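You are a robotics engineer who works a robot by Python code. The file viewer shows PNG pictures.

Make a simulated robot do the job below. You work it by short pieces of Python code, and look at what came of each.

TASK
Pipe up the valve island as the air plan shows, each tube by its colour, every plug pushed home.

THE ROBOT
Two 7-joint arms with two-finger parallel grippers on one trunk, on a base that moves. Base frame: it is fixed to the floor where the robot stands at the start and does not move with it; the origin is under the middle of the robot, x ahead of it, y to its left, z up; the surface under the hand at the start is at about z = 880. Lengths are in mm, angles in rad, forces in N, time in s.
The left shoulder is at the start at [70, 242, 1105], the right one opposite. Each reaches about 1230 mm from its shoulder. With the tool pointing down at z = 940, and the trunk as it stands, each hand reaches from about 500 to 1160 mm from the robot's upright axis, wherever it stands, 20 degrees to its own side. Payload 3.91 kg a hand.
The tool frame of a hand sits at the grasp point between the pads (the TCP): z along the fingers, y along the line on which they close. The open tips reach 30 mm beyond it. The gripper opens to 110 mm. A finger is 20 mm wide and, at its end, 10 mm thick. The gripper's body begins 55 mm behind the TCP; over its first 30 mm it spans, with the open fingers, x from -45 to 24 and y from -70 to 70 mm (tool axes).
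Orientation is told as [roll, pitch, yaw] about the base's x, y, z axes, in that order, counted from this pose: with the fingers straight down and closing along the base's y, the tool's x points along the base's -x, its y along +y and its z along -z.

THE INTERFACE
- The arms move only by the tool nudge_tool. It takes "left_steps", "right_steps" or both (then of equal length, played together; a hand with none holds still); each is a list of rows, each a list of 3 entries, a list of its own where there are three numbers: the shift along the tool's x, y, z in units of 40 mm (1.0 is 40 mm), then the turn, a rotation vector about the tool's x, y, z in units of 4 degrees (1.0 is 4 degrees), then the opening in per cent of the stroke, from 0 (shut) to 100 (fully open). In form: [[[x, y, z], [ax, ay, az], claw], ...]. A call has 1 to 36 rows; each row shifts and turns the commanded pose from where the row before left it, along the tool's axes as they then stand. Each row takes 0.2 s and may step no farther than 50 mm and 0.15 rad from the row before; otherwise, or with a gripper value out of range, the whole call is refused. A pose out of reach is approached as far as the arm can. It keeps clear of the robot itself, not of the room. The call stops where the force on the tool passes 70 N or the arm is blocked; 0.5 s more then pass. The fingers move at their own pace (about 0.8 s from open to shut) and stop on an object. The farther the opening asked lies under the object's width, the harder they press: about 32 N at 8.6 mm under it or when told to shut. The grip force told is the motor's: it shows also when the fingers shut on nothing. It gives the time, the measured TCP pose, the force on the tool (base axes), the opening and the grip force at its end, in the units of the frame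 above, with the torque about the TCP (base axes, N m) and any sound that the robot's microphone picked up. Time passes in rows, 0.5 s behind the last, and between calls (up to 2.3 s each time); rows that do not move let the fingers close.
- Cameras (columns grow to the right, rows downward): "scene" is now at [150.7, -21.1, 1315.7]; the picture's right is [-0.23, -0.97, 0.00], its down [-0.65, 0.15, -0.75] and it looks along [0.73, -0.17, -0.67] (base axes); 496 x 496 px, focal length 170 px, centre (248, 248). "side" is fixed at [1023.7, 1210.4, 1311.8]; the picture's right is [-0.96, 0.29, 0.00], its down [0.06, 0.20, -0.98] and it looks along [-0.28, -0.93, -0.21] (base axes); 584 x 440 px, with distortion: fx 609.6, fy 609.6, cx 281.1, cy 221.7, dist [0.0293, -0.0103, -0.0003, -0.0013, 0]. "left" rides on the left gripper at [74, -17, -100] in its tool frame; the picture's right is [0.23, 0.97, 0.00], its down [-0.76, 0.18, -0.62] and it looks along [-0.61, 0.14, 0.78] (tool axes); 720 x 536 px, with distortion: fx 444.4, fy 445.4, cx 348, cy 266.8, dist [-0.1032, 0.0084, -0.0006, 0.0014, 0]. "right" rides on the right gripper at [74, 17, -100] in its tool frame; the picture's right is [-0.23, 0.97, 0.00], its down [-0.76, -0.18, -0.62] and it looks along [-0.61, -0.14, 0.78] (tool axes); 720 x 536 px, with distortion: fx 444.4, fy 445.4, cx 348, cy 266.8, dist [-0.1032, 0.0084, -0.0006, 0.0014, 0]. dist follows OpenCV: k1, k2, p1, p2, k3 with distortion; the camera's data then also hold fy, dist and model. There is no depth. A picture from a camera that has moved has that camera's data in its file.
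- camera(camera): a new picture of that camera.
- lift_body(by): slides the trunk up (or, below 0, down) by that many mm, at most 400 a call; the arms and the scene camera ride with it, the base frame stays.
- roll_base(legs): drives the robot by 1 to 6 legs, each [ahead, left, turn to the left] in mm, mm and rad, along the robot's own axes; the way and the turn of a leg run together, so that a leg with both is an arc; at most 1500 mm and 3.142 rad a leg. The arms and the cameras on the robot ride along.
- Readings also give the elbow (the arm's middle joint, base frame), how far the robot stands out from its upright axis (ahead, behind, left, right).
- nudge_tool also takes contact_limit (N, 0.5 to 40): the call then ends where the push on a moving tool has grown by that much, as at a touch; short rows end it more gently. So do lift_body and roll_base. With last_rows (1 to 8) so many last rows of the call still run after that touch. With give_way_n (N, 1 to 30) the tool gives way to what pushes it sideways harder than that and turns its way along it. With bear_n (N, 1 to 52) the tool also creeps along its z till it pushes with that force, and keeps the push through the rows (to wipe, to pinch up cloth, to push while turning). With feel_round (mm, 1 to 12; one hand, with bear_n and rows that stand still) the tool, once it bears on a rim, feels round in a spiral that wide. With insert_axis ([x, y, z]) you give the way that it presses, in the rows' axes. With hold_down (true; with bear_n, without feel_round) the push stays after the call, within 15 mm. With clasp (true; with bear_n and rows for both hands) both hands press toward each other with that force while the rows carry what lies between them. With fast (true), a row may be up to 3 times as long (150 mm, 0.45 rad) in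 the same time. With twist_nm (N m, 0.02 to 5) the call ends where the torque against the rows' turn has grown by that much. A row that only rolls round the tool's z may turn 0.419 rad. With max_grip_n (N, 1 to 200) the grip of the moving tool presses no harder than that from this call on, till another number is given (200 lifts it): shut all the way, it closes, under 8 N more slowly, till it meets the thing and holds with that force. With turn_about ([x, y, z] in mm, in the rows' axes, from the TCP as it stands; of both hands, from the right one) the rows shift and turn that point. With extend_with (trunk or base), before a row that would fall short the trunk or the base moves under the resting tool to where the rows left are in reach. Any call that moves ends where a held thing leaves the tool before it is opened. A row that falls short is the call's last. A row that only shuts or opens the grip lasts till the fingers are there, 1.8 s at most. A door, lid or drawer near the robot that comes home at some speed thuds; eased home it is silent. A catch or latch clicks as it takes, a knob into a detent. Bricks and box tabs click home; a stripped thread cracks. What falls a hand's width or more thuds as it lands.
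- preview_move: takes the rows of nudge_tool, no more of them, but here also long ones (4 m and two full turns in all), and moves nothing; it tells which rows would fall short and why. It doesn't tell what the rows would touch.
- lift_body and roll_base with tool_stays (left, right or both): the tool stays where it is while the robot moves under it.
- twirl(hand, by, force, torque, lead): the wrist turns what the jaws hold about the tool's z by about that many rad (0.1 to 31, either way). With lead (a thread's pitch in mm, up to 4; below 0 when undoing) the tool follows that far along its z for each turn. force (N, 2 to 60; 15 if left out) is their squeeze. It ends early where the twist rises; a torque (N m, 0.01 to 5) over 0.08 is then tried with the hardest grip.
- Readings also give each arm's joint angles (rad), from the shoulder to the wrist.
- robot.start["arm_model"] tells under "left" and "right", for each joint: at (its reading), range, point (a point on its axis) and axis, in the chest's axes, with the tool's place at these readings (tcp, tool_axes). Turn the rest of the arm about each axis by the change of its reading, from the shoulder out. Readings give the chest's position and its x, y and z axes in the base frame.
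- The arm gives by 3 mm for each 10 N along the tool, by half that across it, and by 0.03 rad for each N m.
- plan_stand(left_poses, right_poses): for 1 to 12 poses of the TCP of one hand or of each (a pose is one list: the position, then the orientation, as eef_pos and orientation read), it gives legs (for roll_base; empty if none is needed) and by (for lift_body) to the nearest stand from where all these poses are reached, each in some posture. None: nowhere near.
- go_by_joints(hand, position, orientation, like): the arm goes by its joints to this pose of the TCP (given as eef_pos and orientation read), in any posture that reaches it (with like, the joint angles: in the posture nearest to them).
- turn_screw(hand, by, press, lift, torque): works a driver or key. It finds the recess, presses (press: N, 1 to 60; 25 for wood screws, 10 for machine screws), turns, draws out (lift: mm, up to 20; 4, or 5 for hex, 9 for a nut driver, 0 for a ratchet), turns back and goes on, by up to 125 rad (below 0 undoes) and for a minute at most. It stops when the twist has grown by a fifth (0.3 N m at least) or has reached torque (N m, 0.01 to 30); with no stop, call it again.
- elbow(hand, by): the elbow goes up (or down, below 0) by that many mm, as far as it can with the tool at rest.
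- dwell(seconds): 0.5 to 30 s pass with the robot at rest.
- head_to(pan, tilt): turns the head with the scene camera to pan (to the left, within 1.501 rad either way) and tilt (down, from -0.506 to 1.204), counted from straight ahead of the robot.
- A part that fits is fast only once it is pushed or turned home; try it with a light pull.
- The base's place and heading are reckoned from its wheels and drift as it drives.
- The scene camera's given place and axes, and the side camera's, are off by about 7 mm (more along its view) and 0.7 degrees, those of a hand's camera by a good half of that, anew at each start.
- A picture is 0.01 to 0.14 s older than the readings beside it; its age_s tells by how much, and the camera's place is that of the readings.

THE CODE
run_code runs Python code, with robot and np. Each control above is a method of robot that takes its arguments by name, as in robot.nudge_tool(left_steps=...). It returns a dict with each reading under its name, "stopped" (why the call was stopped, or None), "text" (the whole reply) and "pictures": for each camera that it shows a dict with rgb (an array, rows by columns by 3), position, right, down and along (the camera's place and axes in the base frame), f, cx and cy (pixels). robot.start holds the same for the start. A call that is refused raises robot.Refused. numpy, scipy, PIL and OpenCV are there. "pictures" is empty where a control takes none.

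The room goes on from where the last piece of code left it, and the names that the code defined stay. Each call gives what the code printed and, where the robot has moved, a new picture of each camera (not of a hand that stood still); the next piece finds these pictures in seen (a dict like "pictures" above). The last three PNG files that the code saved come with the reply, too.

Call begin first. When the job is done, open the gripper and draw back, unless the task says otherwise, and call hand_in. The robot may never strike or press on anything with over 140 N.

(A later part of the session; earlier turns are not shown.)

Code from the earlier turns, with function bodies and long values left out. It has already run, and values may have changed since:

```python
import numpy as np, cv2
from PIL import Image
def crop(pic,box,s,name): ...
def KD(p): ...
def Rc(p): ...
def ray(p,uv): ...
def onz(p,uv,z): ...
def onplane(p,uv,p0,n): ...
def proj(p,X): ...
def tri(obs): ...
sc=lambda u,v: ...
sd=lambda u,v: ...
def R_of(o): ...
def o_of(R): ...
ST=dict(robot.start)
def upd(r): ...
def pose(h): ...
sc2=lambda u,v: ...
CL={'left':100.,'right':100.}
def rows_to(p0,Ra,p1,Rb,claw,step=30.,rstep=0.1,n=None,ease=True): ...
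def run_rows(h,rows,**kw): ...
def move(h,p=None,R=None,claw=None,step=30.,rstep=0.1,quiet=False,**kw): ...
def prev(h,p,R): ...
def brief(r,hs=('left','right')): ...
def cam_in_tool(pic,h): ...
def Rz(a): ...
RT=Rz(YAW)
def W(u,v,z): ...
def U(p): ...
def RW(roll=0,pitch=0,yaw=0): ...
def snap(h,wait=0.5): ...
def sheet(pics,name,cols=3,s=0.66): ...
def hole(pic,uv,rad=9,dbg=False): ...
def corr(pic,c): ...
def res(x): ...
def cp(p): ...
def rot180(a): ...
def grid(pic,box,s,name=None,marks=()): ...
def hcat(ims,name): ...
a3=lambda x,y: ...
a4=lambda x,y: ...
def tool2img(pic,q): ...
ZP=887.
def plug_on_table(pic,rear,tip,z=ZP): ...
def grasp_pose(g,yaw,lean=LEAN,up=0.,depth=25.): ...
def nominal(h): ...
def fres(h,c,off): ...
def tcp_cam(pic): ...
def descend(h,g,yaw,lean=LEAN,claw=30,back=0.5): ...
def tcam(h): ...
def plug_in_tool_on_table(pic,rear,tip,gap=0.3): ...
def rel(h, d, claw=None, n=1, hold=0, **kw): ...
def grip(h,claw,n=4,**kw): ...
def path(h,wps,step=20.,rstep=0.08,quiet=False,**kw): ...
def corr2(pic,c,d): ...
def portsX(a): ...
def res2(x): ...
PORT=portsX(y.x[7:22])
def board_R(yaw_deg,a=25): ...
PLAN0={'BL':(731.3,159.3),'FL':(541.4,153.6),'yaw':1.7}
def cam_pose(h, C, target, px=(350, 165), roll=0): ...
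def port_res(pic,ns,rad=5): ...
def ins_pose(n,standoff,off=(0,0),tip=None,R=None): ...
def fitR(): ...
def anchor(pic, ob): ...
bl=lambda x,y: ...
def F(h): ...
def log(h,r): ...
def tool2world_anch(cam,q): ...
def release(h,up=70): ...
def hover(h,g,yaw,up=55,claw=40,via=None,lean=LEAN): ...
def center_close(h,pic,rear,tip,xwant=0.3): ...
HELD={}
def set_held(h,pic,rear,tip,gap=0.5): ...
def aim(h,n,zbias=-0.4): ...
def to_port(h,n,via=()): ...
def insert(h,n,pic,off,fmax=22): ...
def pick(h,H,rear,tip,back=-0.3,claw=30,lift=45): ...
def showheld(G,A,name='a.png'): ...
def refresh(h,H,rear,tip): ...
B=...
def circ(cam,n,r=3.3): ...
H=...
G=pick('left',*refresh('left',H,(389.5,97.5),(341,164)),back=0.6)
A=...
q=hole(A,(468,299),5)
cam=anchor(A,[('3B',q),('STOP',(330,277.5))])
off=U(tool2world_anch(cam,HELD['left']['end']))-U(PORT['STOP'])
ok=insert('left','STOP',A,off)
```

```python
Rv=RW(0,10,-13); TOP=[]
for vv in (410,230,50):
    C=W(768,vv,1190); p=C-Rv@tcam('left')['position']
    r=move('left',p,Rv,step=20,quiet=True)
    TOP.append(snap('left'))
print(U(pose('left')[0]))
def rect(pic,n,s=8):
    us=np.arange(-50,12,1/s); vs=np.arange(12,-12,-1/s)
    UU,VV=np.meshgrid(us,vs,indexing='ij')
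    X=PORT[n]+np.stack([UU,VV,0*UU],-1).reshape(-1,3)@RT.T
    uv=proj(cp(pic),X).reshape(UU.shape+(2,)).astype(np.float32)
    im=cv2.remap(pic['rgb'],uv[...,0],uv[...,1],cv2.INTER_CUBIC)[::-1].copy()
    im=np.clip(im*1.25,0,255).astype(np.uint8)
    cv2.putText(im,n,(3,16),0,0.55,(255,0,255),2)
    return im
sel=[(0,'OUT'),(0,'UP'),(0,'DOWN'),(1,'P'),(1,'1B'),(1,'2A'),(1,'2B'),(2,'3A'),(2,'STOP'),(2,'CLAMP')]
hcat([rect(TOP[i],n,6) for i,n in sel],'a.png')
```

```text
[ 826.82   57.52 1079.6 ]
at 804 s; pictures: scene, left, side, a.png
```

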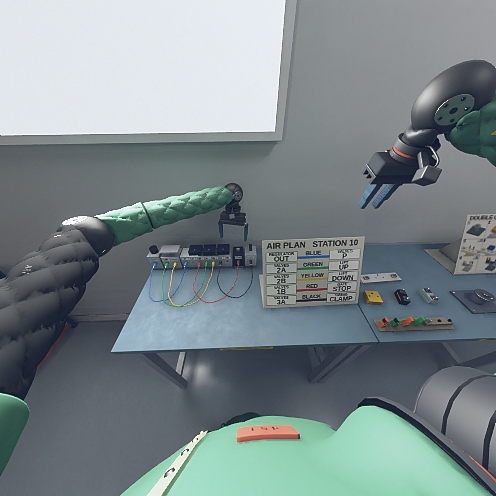

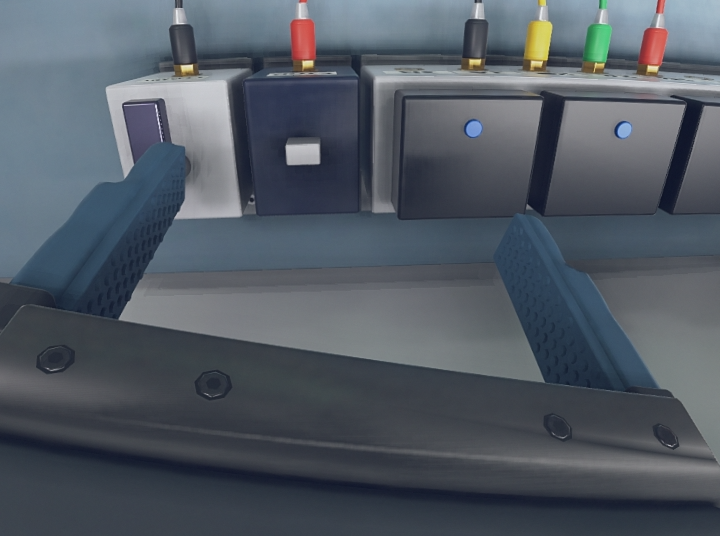

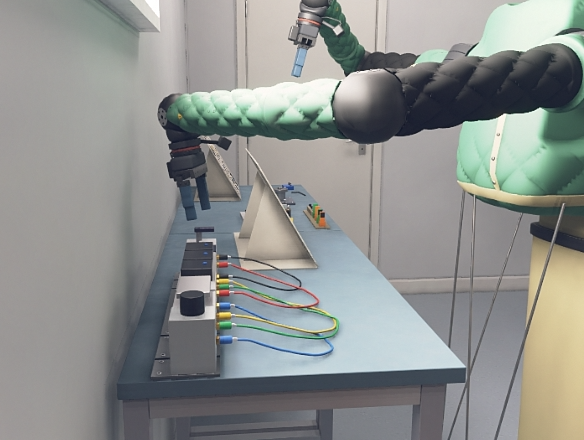

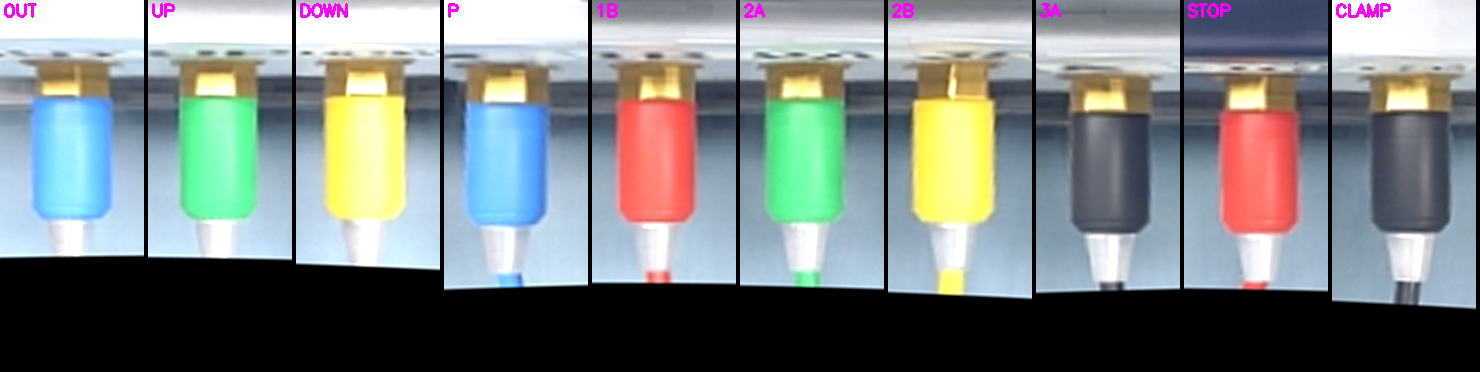

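```python
BL=U(onz(cp(B),(221,73),882)); FL=np.array([538.7,-72.3]); print(BL)
pyaw=np.degrees(np.arctan2(BL[1]-FL[1],BL[0]-FL[0])); print(pyaw)
Rbd=board_R(pyaw)
CL['left']=45
wp=[(W(720,120,1130),RW(0,-15,-40)),(W(630,70,1070),Rbd),(W(627,-8,1038),Rbd)]
for p_,R_ in wp: prev('left',p_,R_)
path('left',wp,step=18)
Pc=snap('left')
```

```text
[728.16 -66.55 882.  ]
1.7396188388122855
every row is in reach
every row is in reach
every row is in reach
t=810.1 stopped=None
 left pos [614.8, -129.1, 1037.6] ori [-0.945, -0.903, -0.913] F [-0.1, 0.4, 0.4] T [-0.01, 0.01, -0.01] w 50.1 g 0.2
 table frame [ 628.14   -9.42 1037.6 ] elbow [ 359.52  565.39 1071.7 ] [0.904, 0.532, -1.223, 1.852, 2.002, -0.911, -0.525]
at 811 s; pictures: scene, left, side
```

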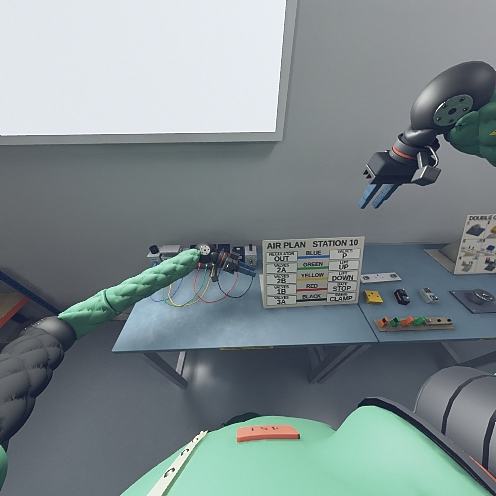

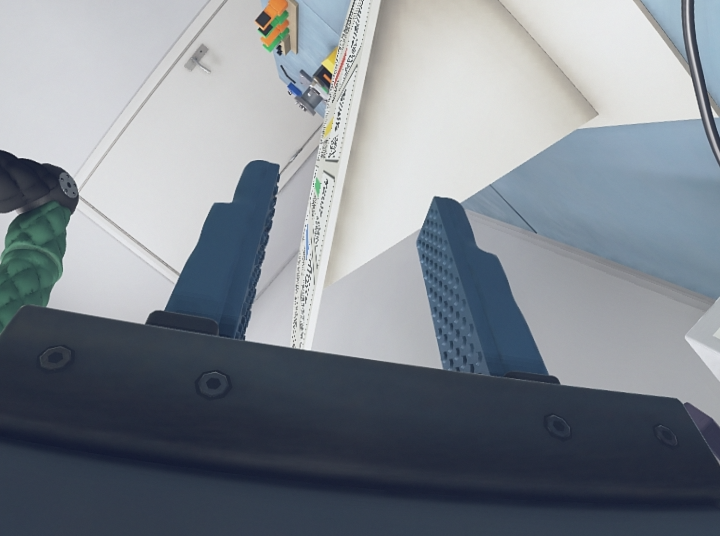

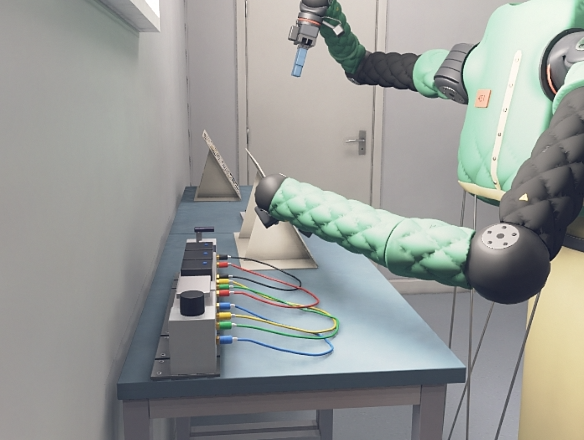

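```python
E=[onplane(cp(Pc),uv,W(0,-69.5,0),W(0,1,0)) for uv in [(374,10),(336,195),(311,335)]]
for e in E: print(U(e), Pc['Rt'].T@(e-tcp_cam(Pc)))
r=upd(robot.elbow(hand='left',by=90)); print(U(ST['left_elbow']))
e=U(E[1]); t=np.array([.5,0,.866]); e=e+t*(1012-e[2])/t[2]; e[1]=-77; e[0]+=0.5
print(e)
r=move('left',W(*e),Rbd,step=8,contact_limit=3)
Pd=snap('left')
run_rows('left',[[[0,0,0],[0,0,0],float(c)] for c in (35,26,18,12,8,5,3,1)])
grip('left',0,max_grip_n=28)
print(F('left')); GP2=U(pose('left')[0]); print(GP2)
r=rel('left',[-15,30,0],n=8,hold=2,contact_limit=8); log('left',r)
r=rel('left',[0,50,0],n=12,hold=2,contact_limit=8); log('left',r)
Dx=snap('side',0); grid(Dx,(150,200,360,380),4,'a.png')
```

```text
[583.05 -69.5  966.26] [52.37 -2.61 91.9 ]
[ 619.47  -69.5  1029.85] [-14.51  -2.98  61.97]
[ 651.74  -69.5  1083.61] [-71.76  -2.01  36.38]
[ 395.98  590.1  1164.7 ]
[ 609.66  -77.   1012.  ]
t=815.5 stopped=None
 left pos [584.8, -193.0, 1010.5] ori [-0.942, -0.903, -0.91] F [-0.3, 0.9, -0.6] T [-0.04, -0.01, -0.01] w 50.1 g 0.0
t=820.4 stopped=None
 left pos [585.0, -192.5, 1010.8] ori [-0.939, -0.904, -0.915] F [-0.3, 0.8, 2.6] T [0.28, 0.11, -0.14] w 2.9 g 31.7
[-1.03 -0.68  2.74]
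[ 610.98  -77.34 1010.8 ]
[ 596.33  -48.1  1010.4 ] F [ 0.66 -1.54  3.84] w 2.9  
[ 594.55  -32.65 1011.1 ] F [ 0.66 -1.54  3.84] w 2.9 stopped in row 6 (left hand): the force on the tool changed by as much as was asked; the commanded pose now lies on the row's line, as far along as the tool got
at 824 s; pictures: scene, left, side, a.png
```

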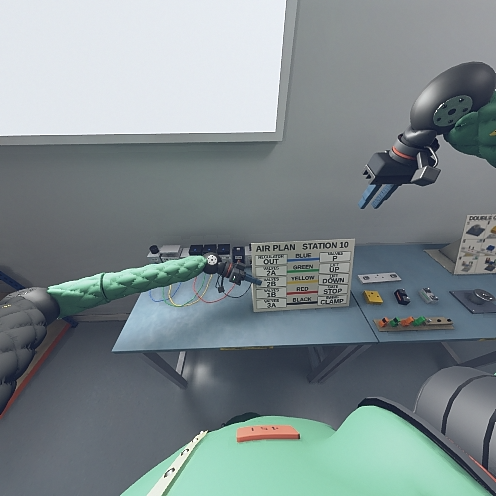

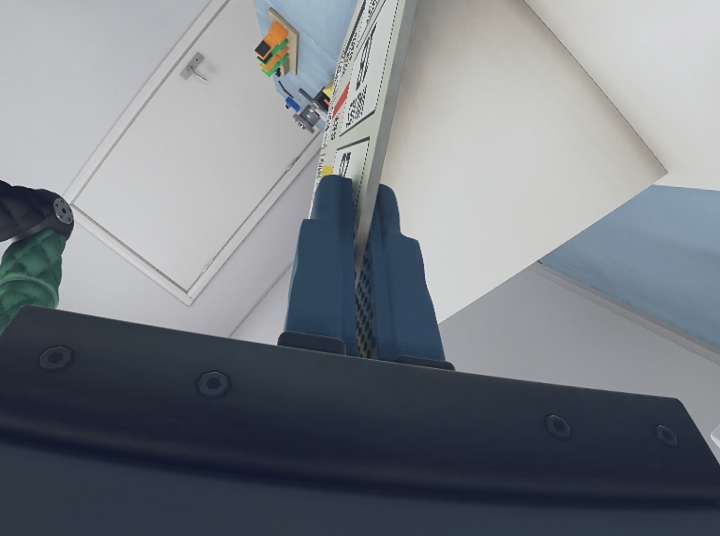

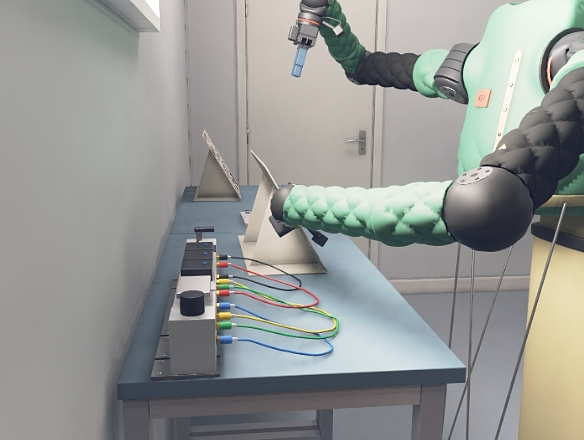

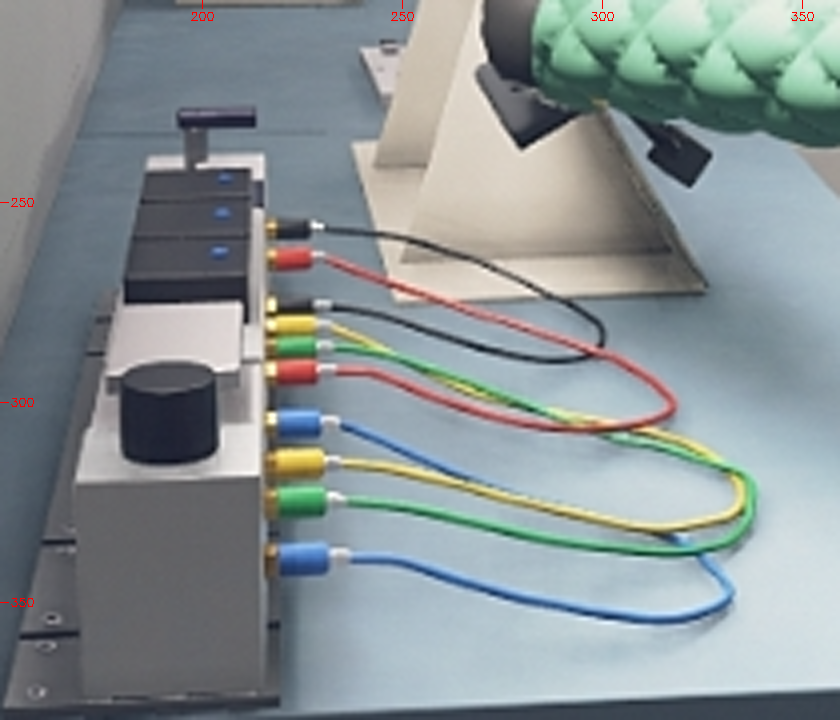

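```python
print(r['left_contact_force'],r['left_wrist_torque'])
r=upd(robot.dwell(seconds=1)); print(F('left'),U(r['left_wrist_torque']))
for i in range(5):
    if F('left')[2]<0.0: break
    r=rel('left',[0,0,0.8],hold=3); log('left',r); print(U(r['left_wrist_torque']))
```

```text
[0.4, 1.5, 3.4] [0.09, -0.07, -0.01]
[-0.56  1.45  3.92] [0.08 0.06 0.14]
[ 594.65  -33.14 1011.1 ] F [-0.13  0.59  0.1 ] w 2.9  
[-0.02 -0.02  0.06]
[ 596.71  -33.25 1012.5 ] F [ 0.32 -0.33 -0.29] w 2.9  
[ 0.13 -0.02  0.02]
at 827 s; pictures: scene, side
```

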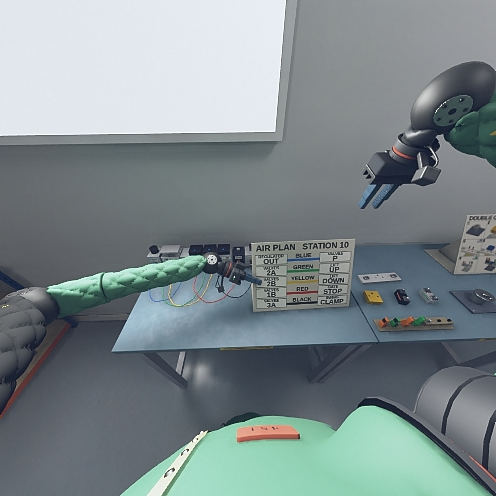

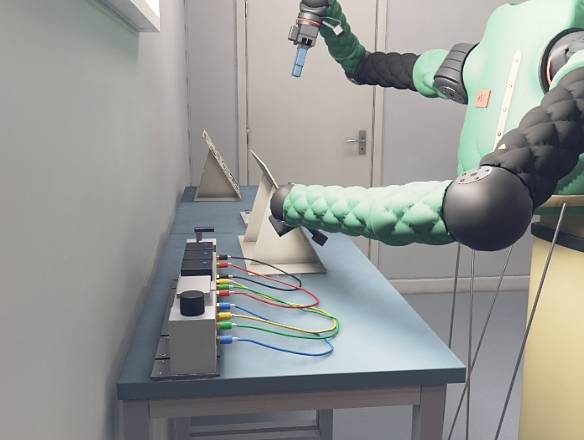

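```python
def slide(dv):
    r=rel('left',[0,dv,0],n=int(dv/3.5)+1,contact_limit=10)
    r2=upd(robot.dwell(seconds=0.6)); log('left',r)
    fz=F('left')[2]
    if fz>2: rel('left',[0,0,0.5],hold=2)
    elif fz<-0.6: rel('left',[0,0,-0.4],hold=2)
    return r
ims=[]
for k in range(2):
    r=slide(40); ims.append(grid(snap('side',0),(190,200,360,350),4))
    if r['stopped']: break
hcat(ims,'a.png')
```

```text
[ 594.38    7.04 1011.3 ] F [0.26 0.21 0.21] w 2.9  
[ 593.76   44.82 1010.8 ] F [-0.39 -1.79  4.06] w 2.9
at 835 s; pictures: scene, left, side, a.png
```

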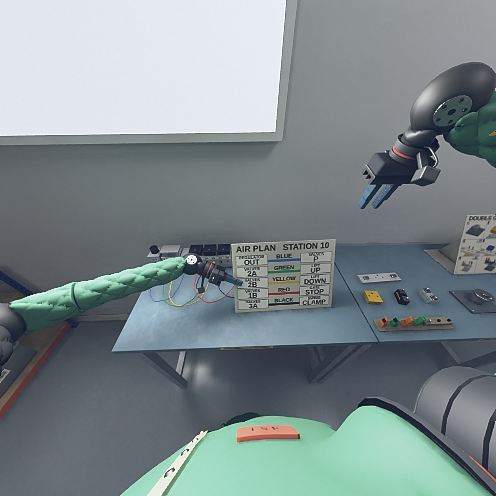

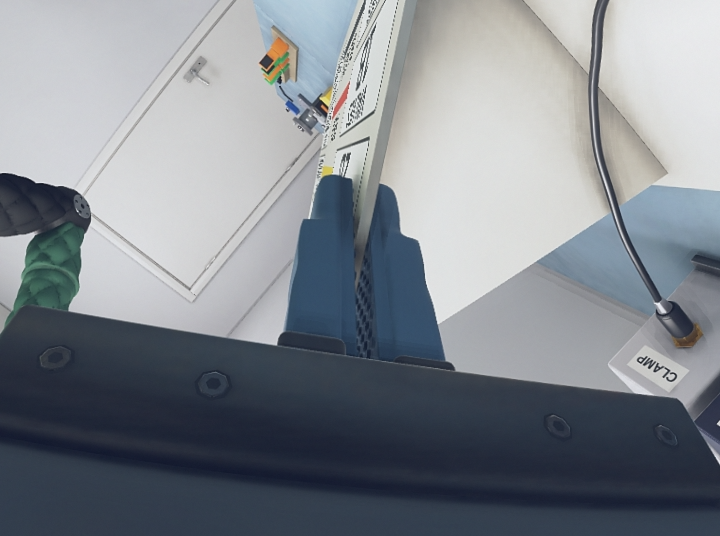

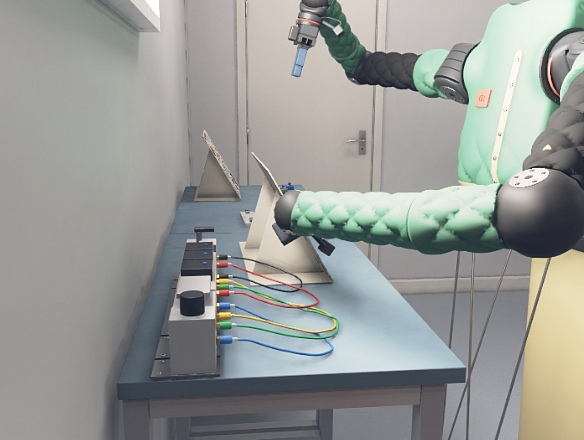

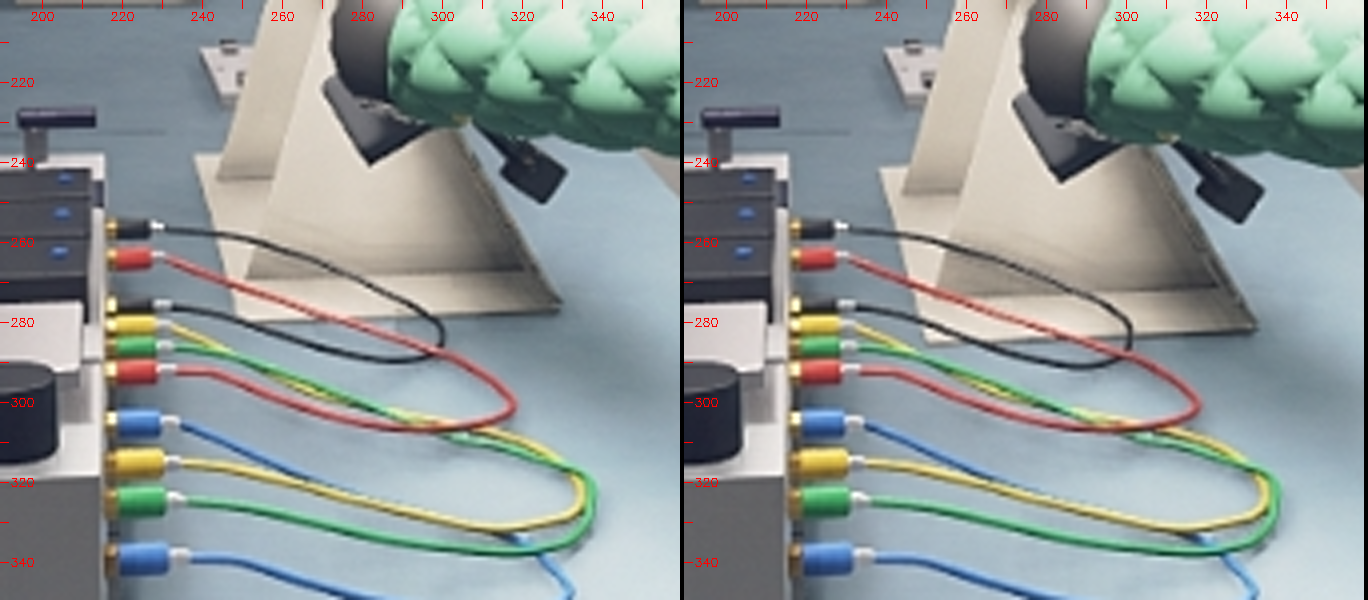

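```python
ims=[]
for k in range(3):
    r=slide(30); ims.append(grid(snap('side',0),(200,220,360,350),3))
    if r['stopped']: break
hcat(ims,'a.png')
```

```text
[ 595.52   77.66 1011.5 ] F [-0.91 -1.18  3.29] w 2.9  
[ 595.52  105.47 1011.8 ] F [-0.1  -0.44 -0.37] w 2.9  
[ 593.02  136.15 1009.6 ] F [-0.9  -1.26  3.54] w 2.9
at 844 s; pictures: scene, left, side, a.png
```

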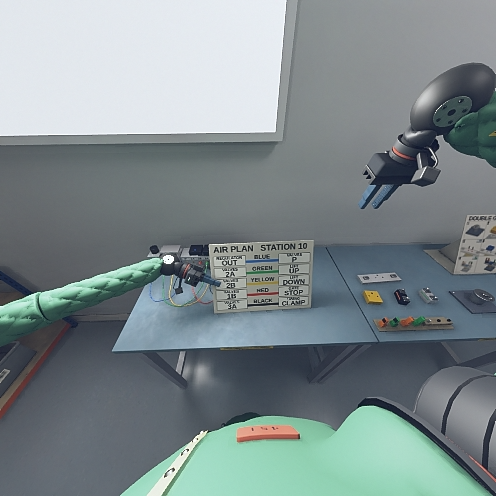

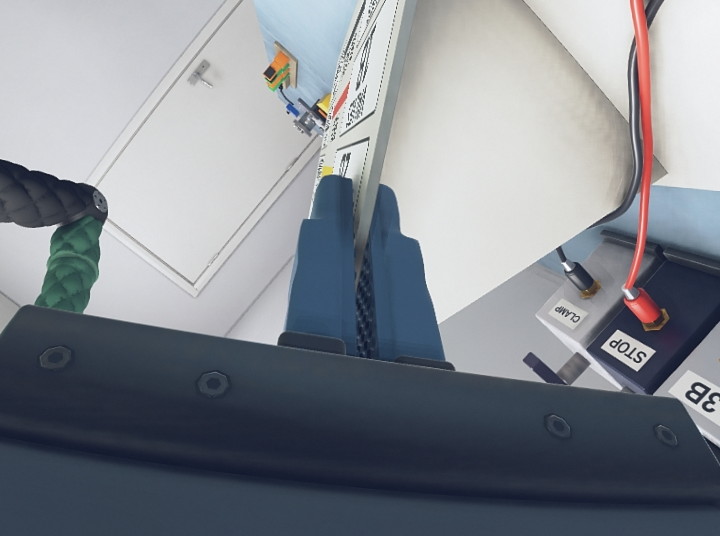

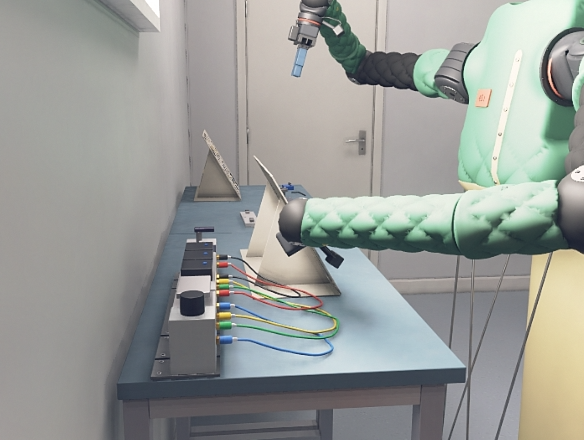

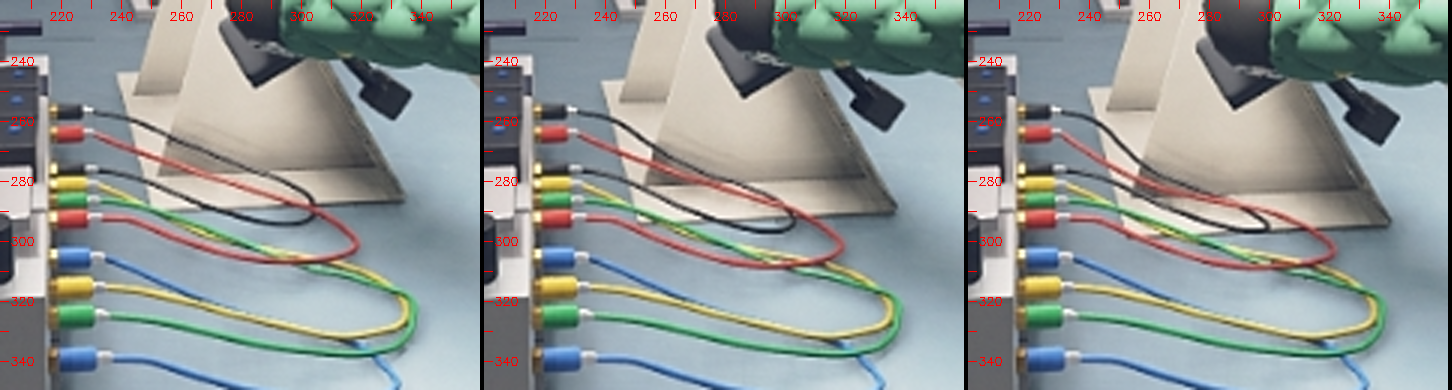

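```python
r=rel('left',[8,4,0],n=4,hold=3,contact_limit=10); log('left',r)
if F('left')[2]>2: log('left',rel('left',[0,0,0.5],hold=3))
grip('left',35,max_grip_n=200)
p0,R0_=pose('left')
move('left',p0-R0_[:,2]*70,quiet=True,step=12)
move('left',W(650,320,1090),RW(0,-35,-80),claw=100,step=20)
Pf=snap('left',1.0)
```

```text
[ 601.89  140.83 1011.  ] F [-3.   -1.47  7.15] w 2.9  
[ 601.98  140.85 1011.  ] F [-1.56 -1.44  4.43] w 2.9  
t=848.3 stopped=None
 left pos [617.9, 22.2, 1009.9] ori [-0.945, -0.905, -0.91] F [0.5, -0.9, -0.1] T [-0.03, 0.02, 0.01] w 38.6 g 0.1
t=852.9 stopped=None
 left pos [699.2, 188.9, 1089.6] ori [-0.001, -0.607, -1.579] F [-0.1, 0.3, 0.0] T [-0.01, 0.02, 0.03] w 110.0 g 0.2
at 854 s; pictures: scene, left, side
```

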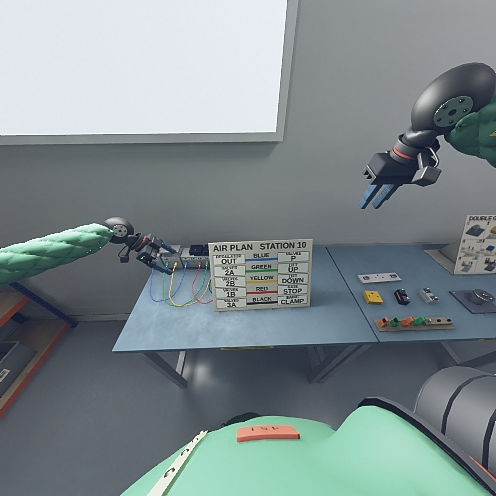

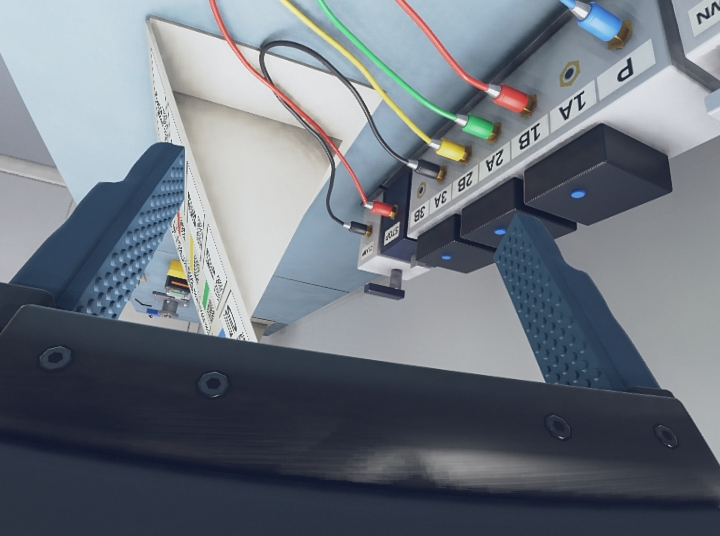

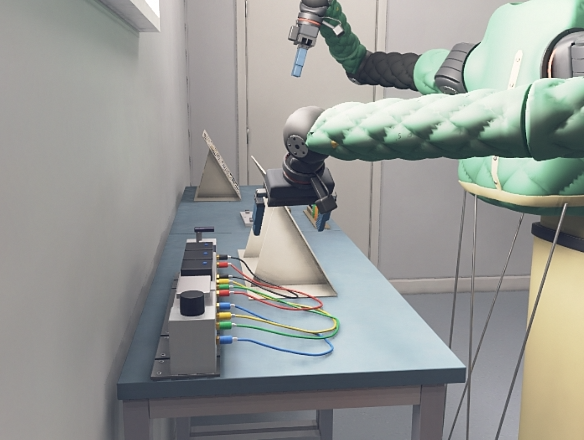

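```python
FLn=U(onz(cp(Pf),(147,17),883)); BLn=U(onz(cp(Pf),(384,92),882))
yawn=np.degrees(np.arctan2(BLn[1]-FLn[1],BLn[0]-FLn[0])); print(FLn,BLn,yawn)
def ctr(FL,BL):
    FL=np.array(FL[:2]);BL=np.array(BL[:2]);d=(BL-FL)/np.linalg.norm(BL-FL); return (FL+BL)/2+212*np.array([d[1],-d[0]])
print('centre shift',ctr(FLn,BLn)-ctr(PLAN0['FL'],PLAN0['BL']))
upd(robot.dwell(seconds=20)); Pg=snap('left',0)
g0=cv2.cvtColor(Pf['rgb'],cv2.COLOR_RGB2GRAY);g1=cv2.cvtColor(Pg['rgb'],cv2.COLOR_RGB2GRAY)
pts=np.array([(147,17),(384,92),(570,73),(578,194)],np.float32).reshape(-1,1,2)
q,st,er=cv2.calcOpticalFlowPyrLK(g0,g1,pts,None,winSize=(21,21),maxLevel=2); print('creep px',(q-pts).reshape(-1,2))
move('left',W(700,350,1230),RW(0,0,-25),step=22,quiet=True)
T2=[]
for vv in (340,110):
    C=W(765,vv,1250); r=move('left',C-Rv@tcam('left')['position'],Rv,step=18,quiet=True); T2.append(snap('left'))
sel=[(0,'OUT'),(0,'UP'),(0,'DOWN'),(0,'P'),(0,'1B'),(1,'2A'),(1,'2B'),(1,'3A'),(1,'STOP'),(1,'CLAMP')]
hcat([rect(T2[i],n,6)[:290] for i,n in sel],'a.png')
```

```text
[528.49 146.11 883.  ] [717.85 151.83 882.  ] 1.7318801255021439
centre shift [-13.13  -7.48]
creep px [[-0.29 -0.22]
 [-0.19 -0.03]
 [ 0.07  0.01]
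 [-0.01  0.02]]
at 885 s; pictures: scene, left, side, a.png
```

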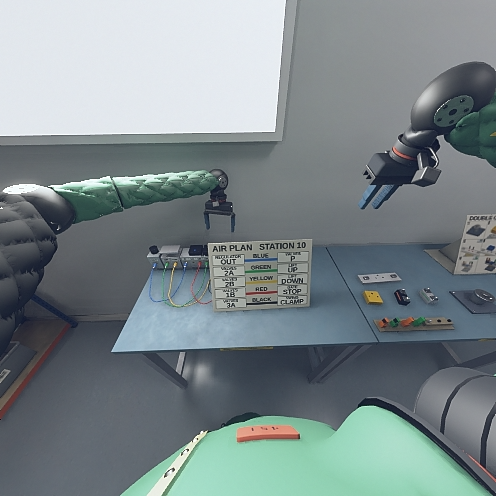

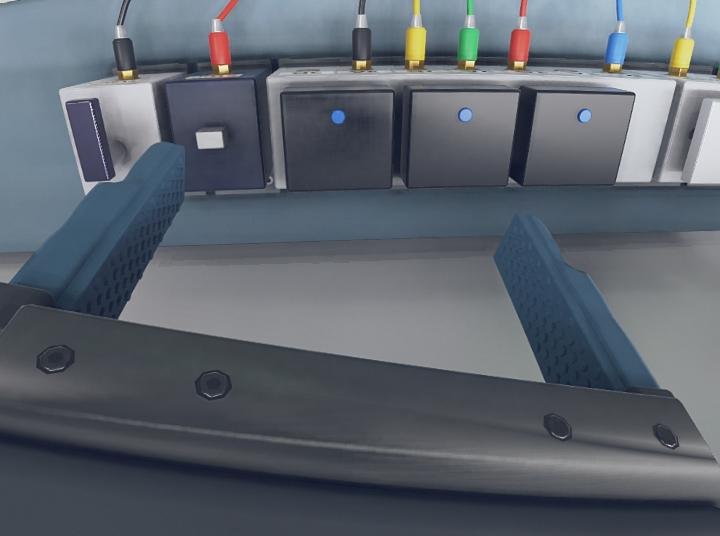

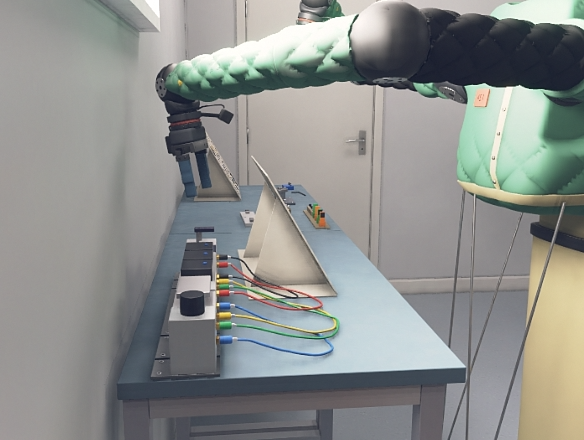

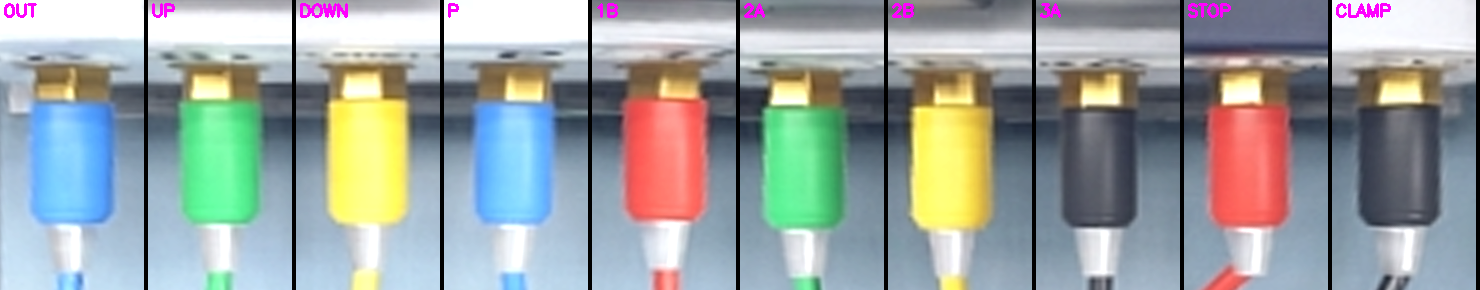

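```python
CL['left']=100
path('left',[(W(720,300,1250),RW(0,-5,-13)),(W(520,420,1280),RW(0,-15,0))],step=25)
move('right',W(450,-90,1170),RW(0,-25,13),claw=100)
Rp=snap('right')
Image.fromarray(np.ascontiguousarray(Rp['rgb'][::-1,::-1])).save('a.png')
move('right',W(500,-330,1300),RW(0,-15,0),claw=100)
```

```text
t=890.0 stopped=None
 left pos [590.4, 314.3, 1280.1] ori [0.003, -0.26, -0.198] F [0.5, -0.4, 0.0] T [0.03, 0.03, -0.02] w 110.0 g 0.0
 table frame [ 519.58  421.18 1280.1 ] elbow [ 123.14  782.57 1413.4 ] [1.815, 1.253, -1.597, 2.325, 1.562, -1.501, 0.878]
t=891.4 stopped=None
 right pos [473.7, -364.2, 1332.4] ori [-0.002, -0.301, -0.137] F [-1.1, 0.0, 0.0] T [0.05, 0.02, 0.02] w 110.3 g 0.1
t=892.9 stopped=None
 right pos [471.6, -370.5, 1330.6] ori [-0.001, -0.292, -0.136] F [-0.1, -0.1, -0.2] T [0.01, 0.02, 0.01] w 110.3 g 0.0
at 893 s; pictures: scene, right, left, side, a.png
```

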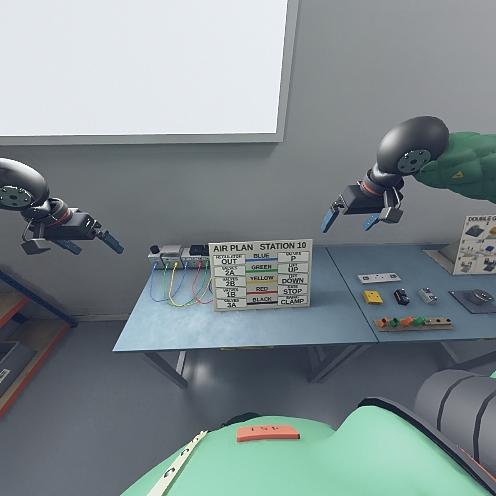

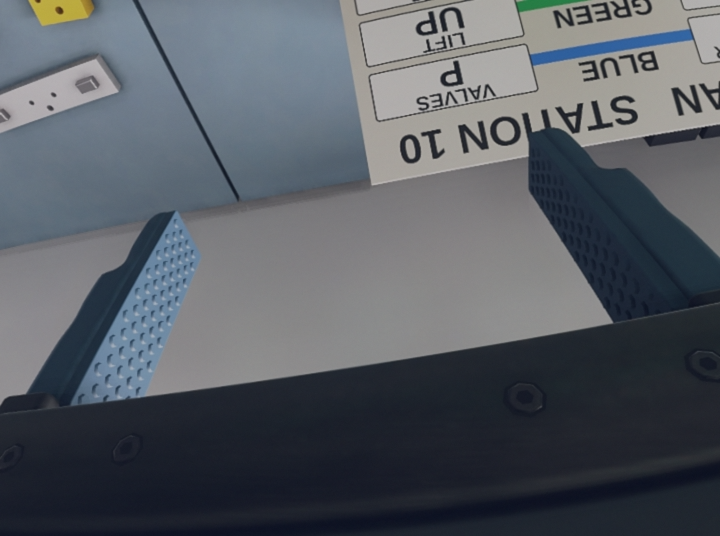

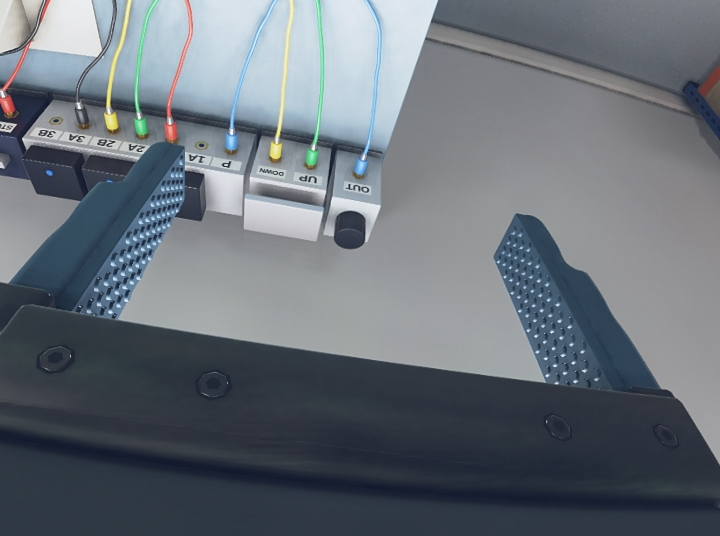

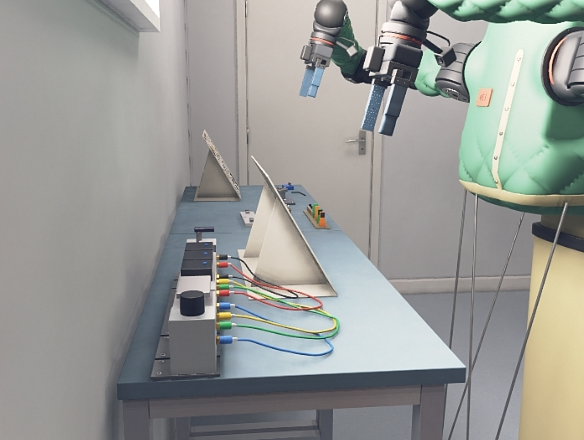

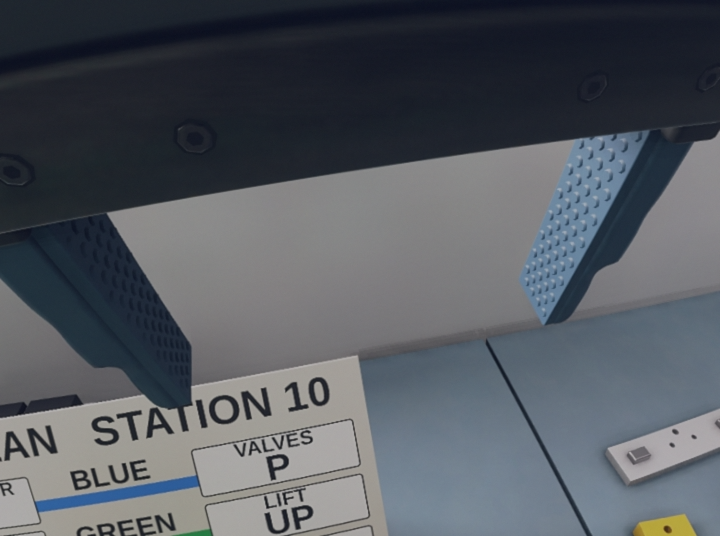

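Request:
hand_in()

```text
Handed in.
```

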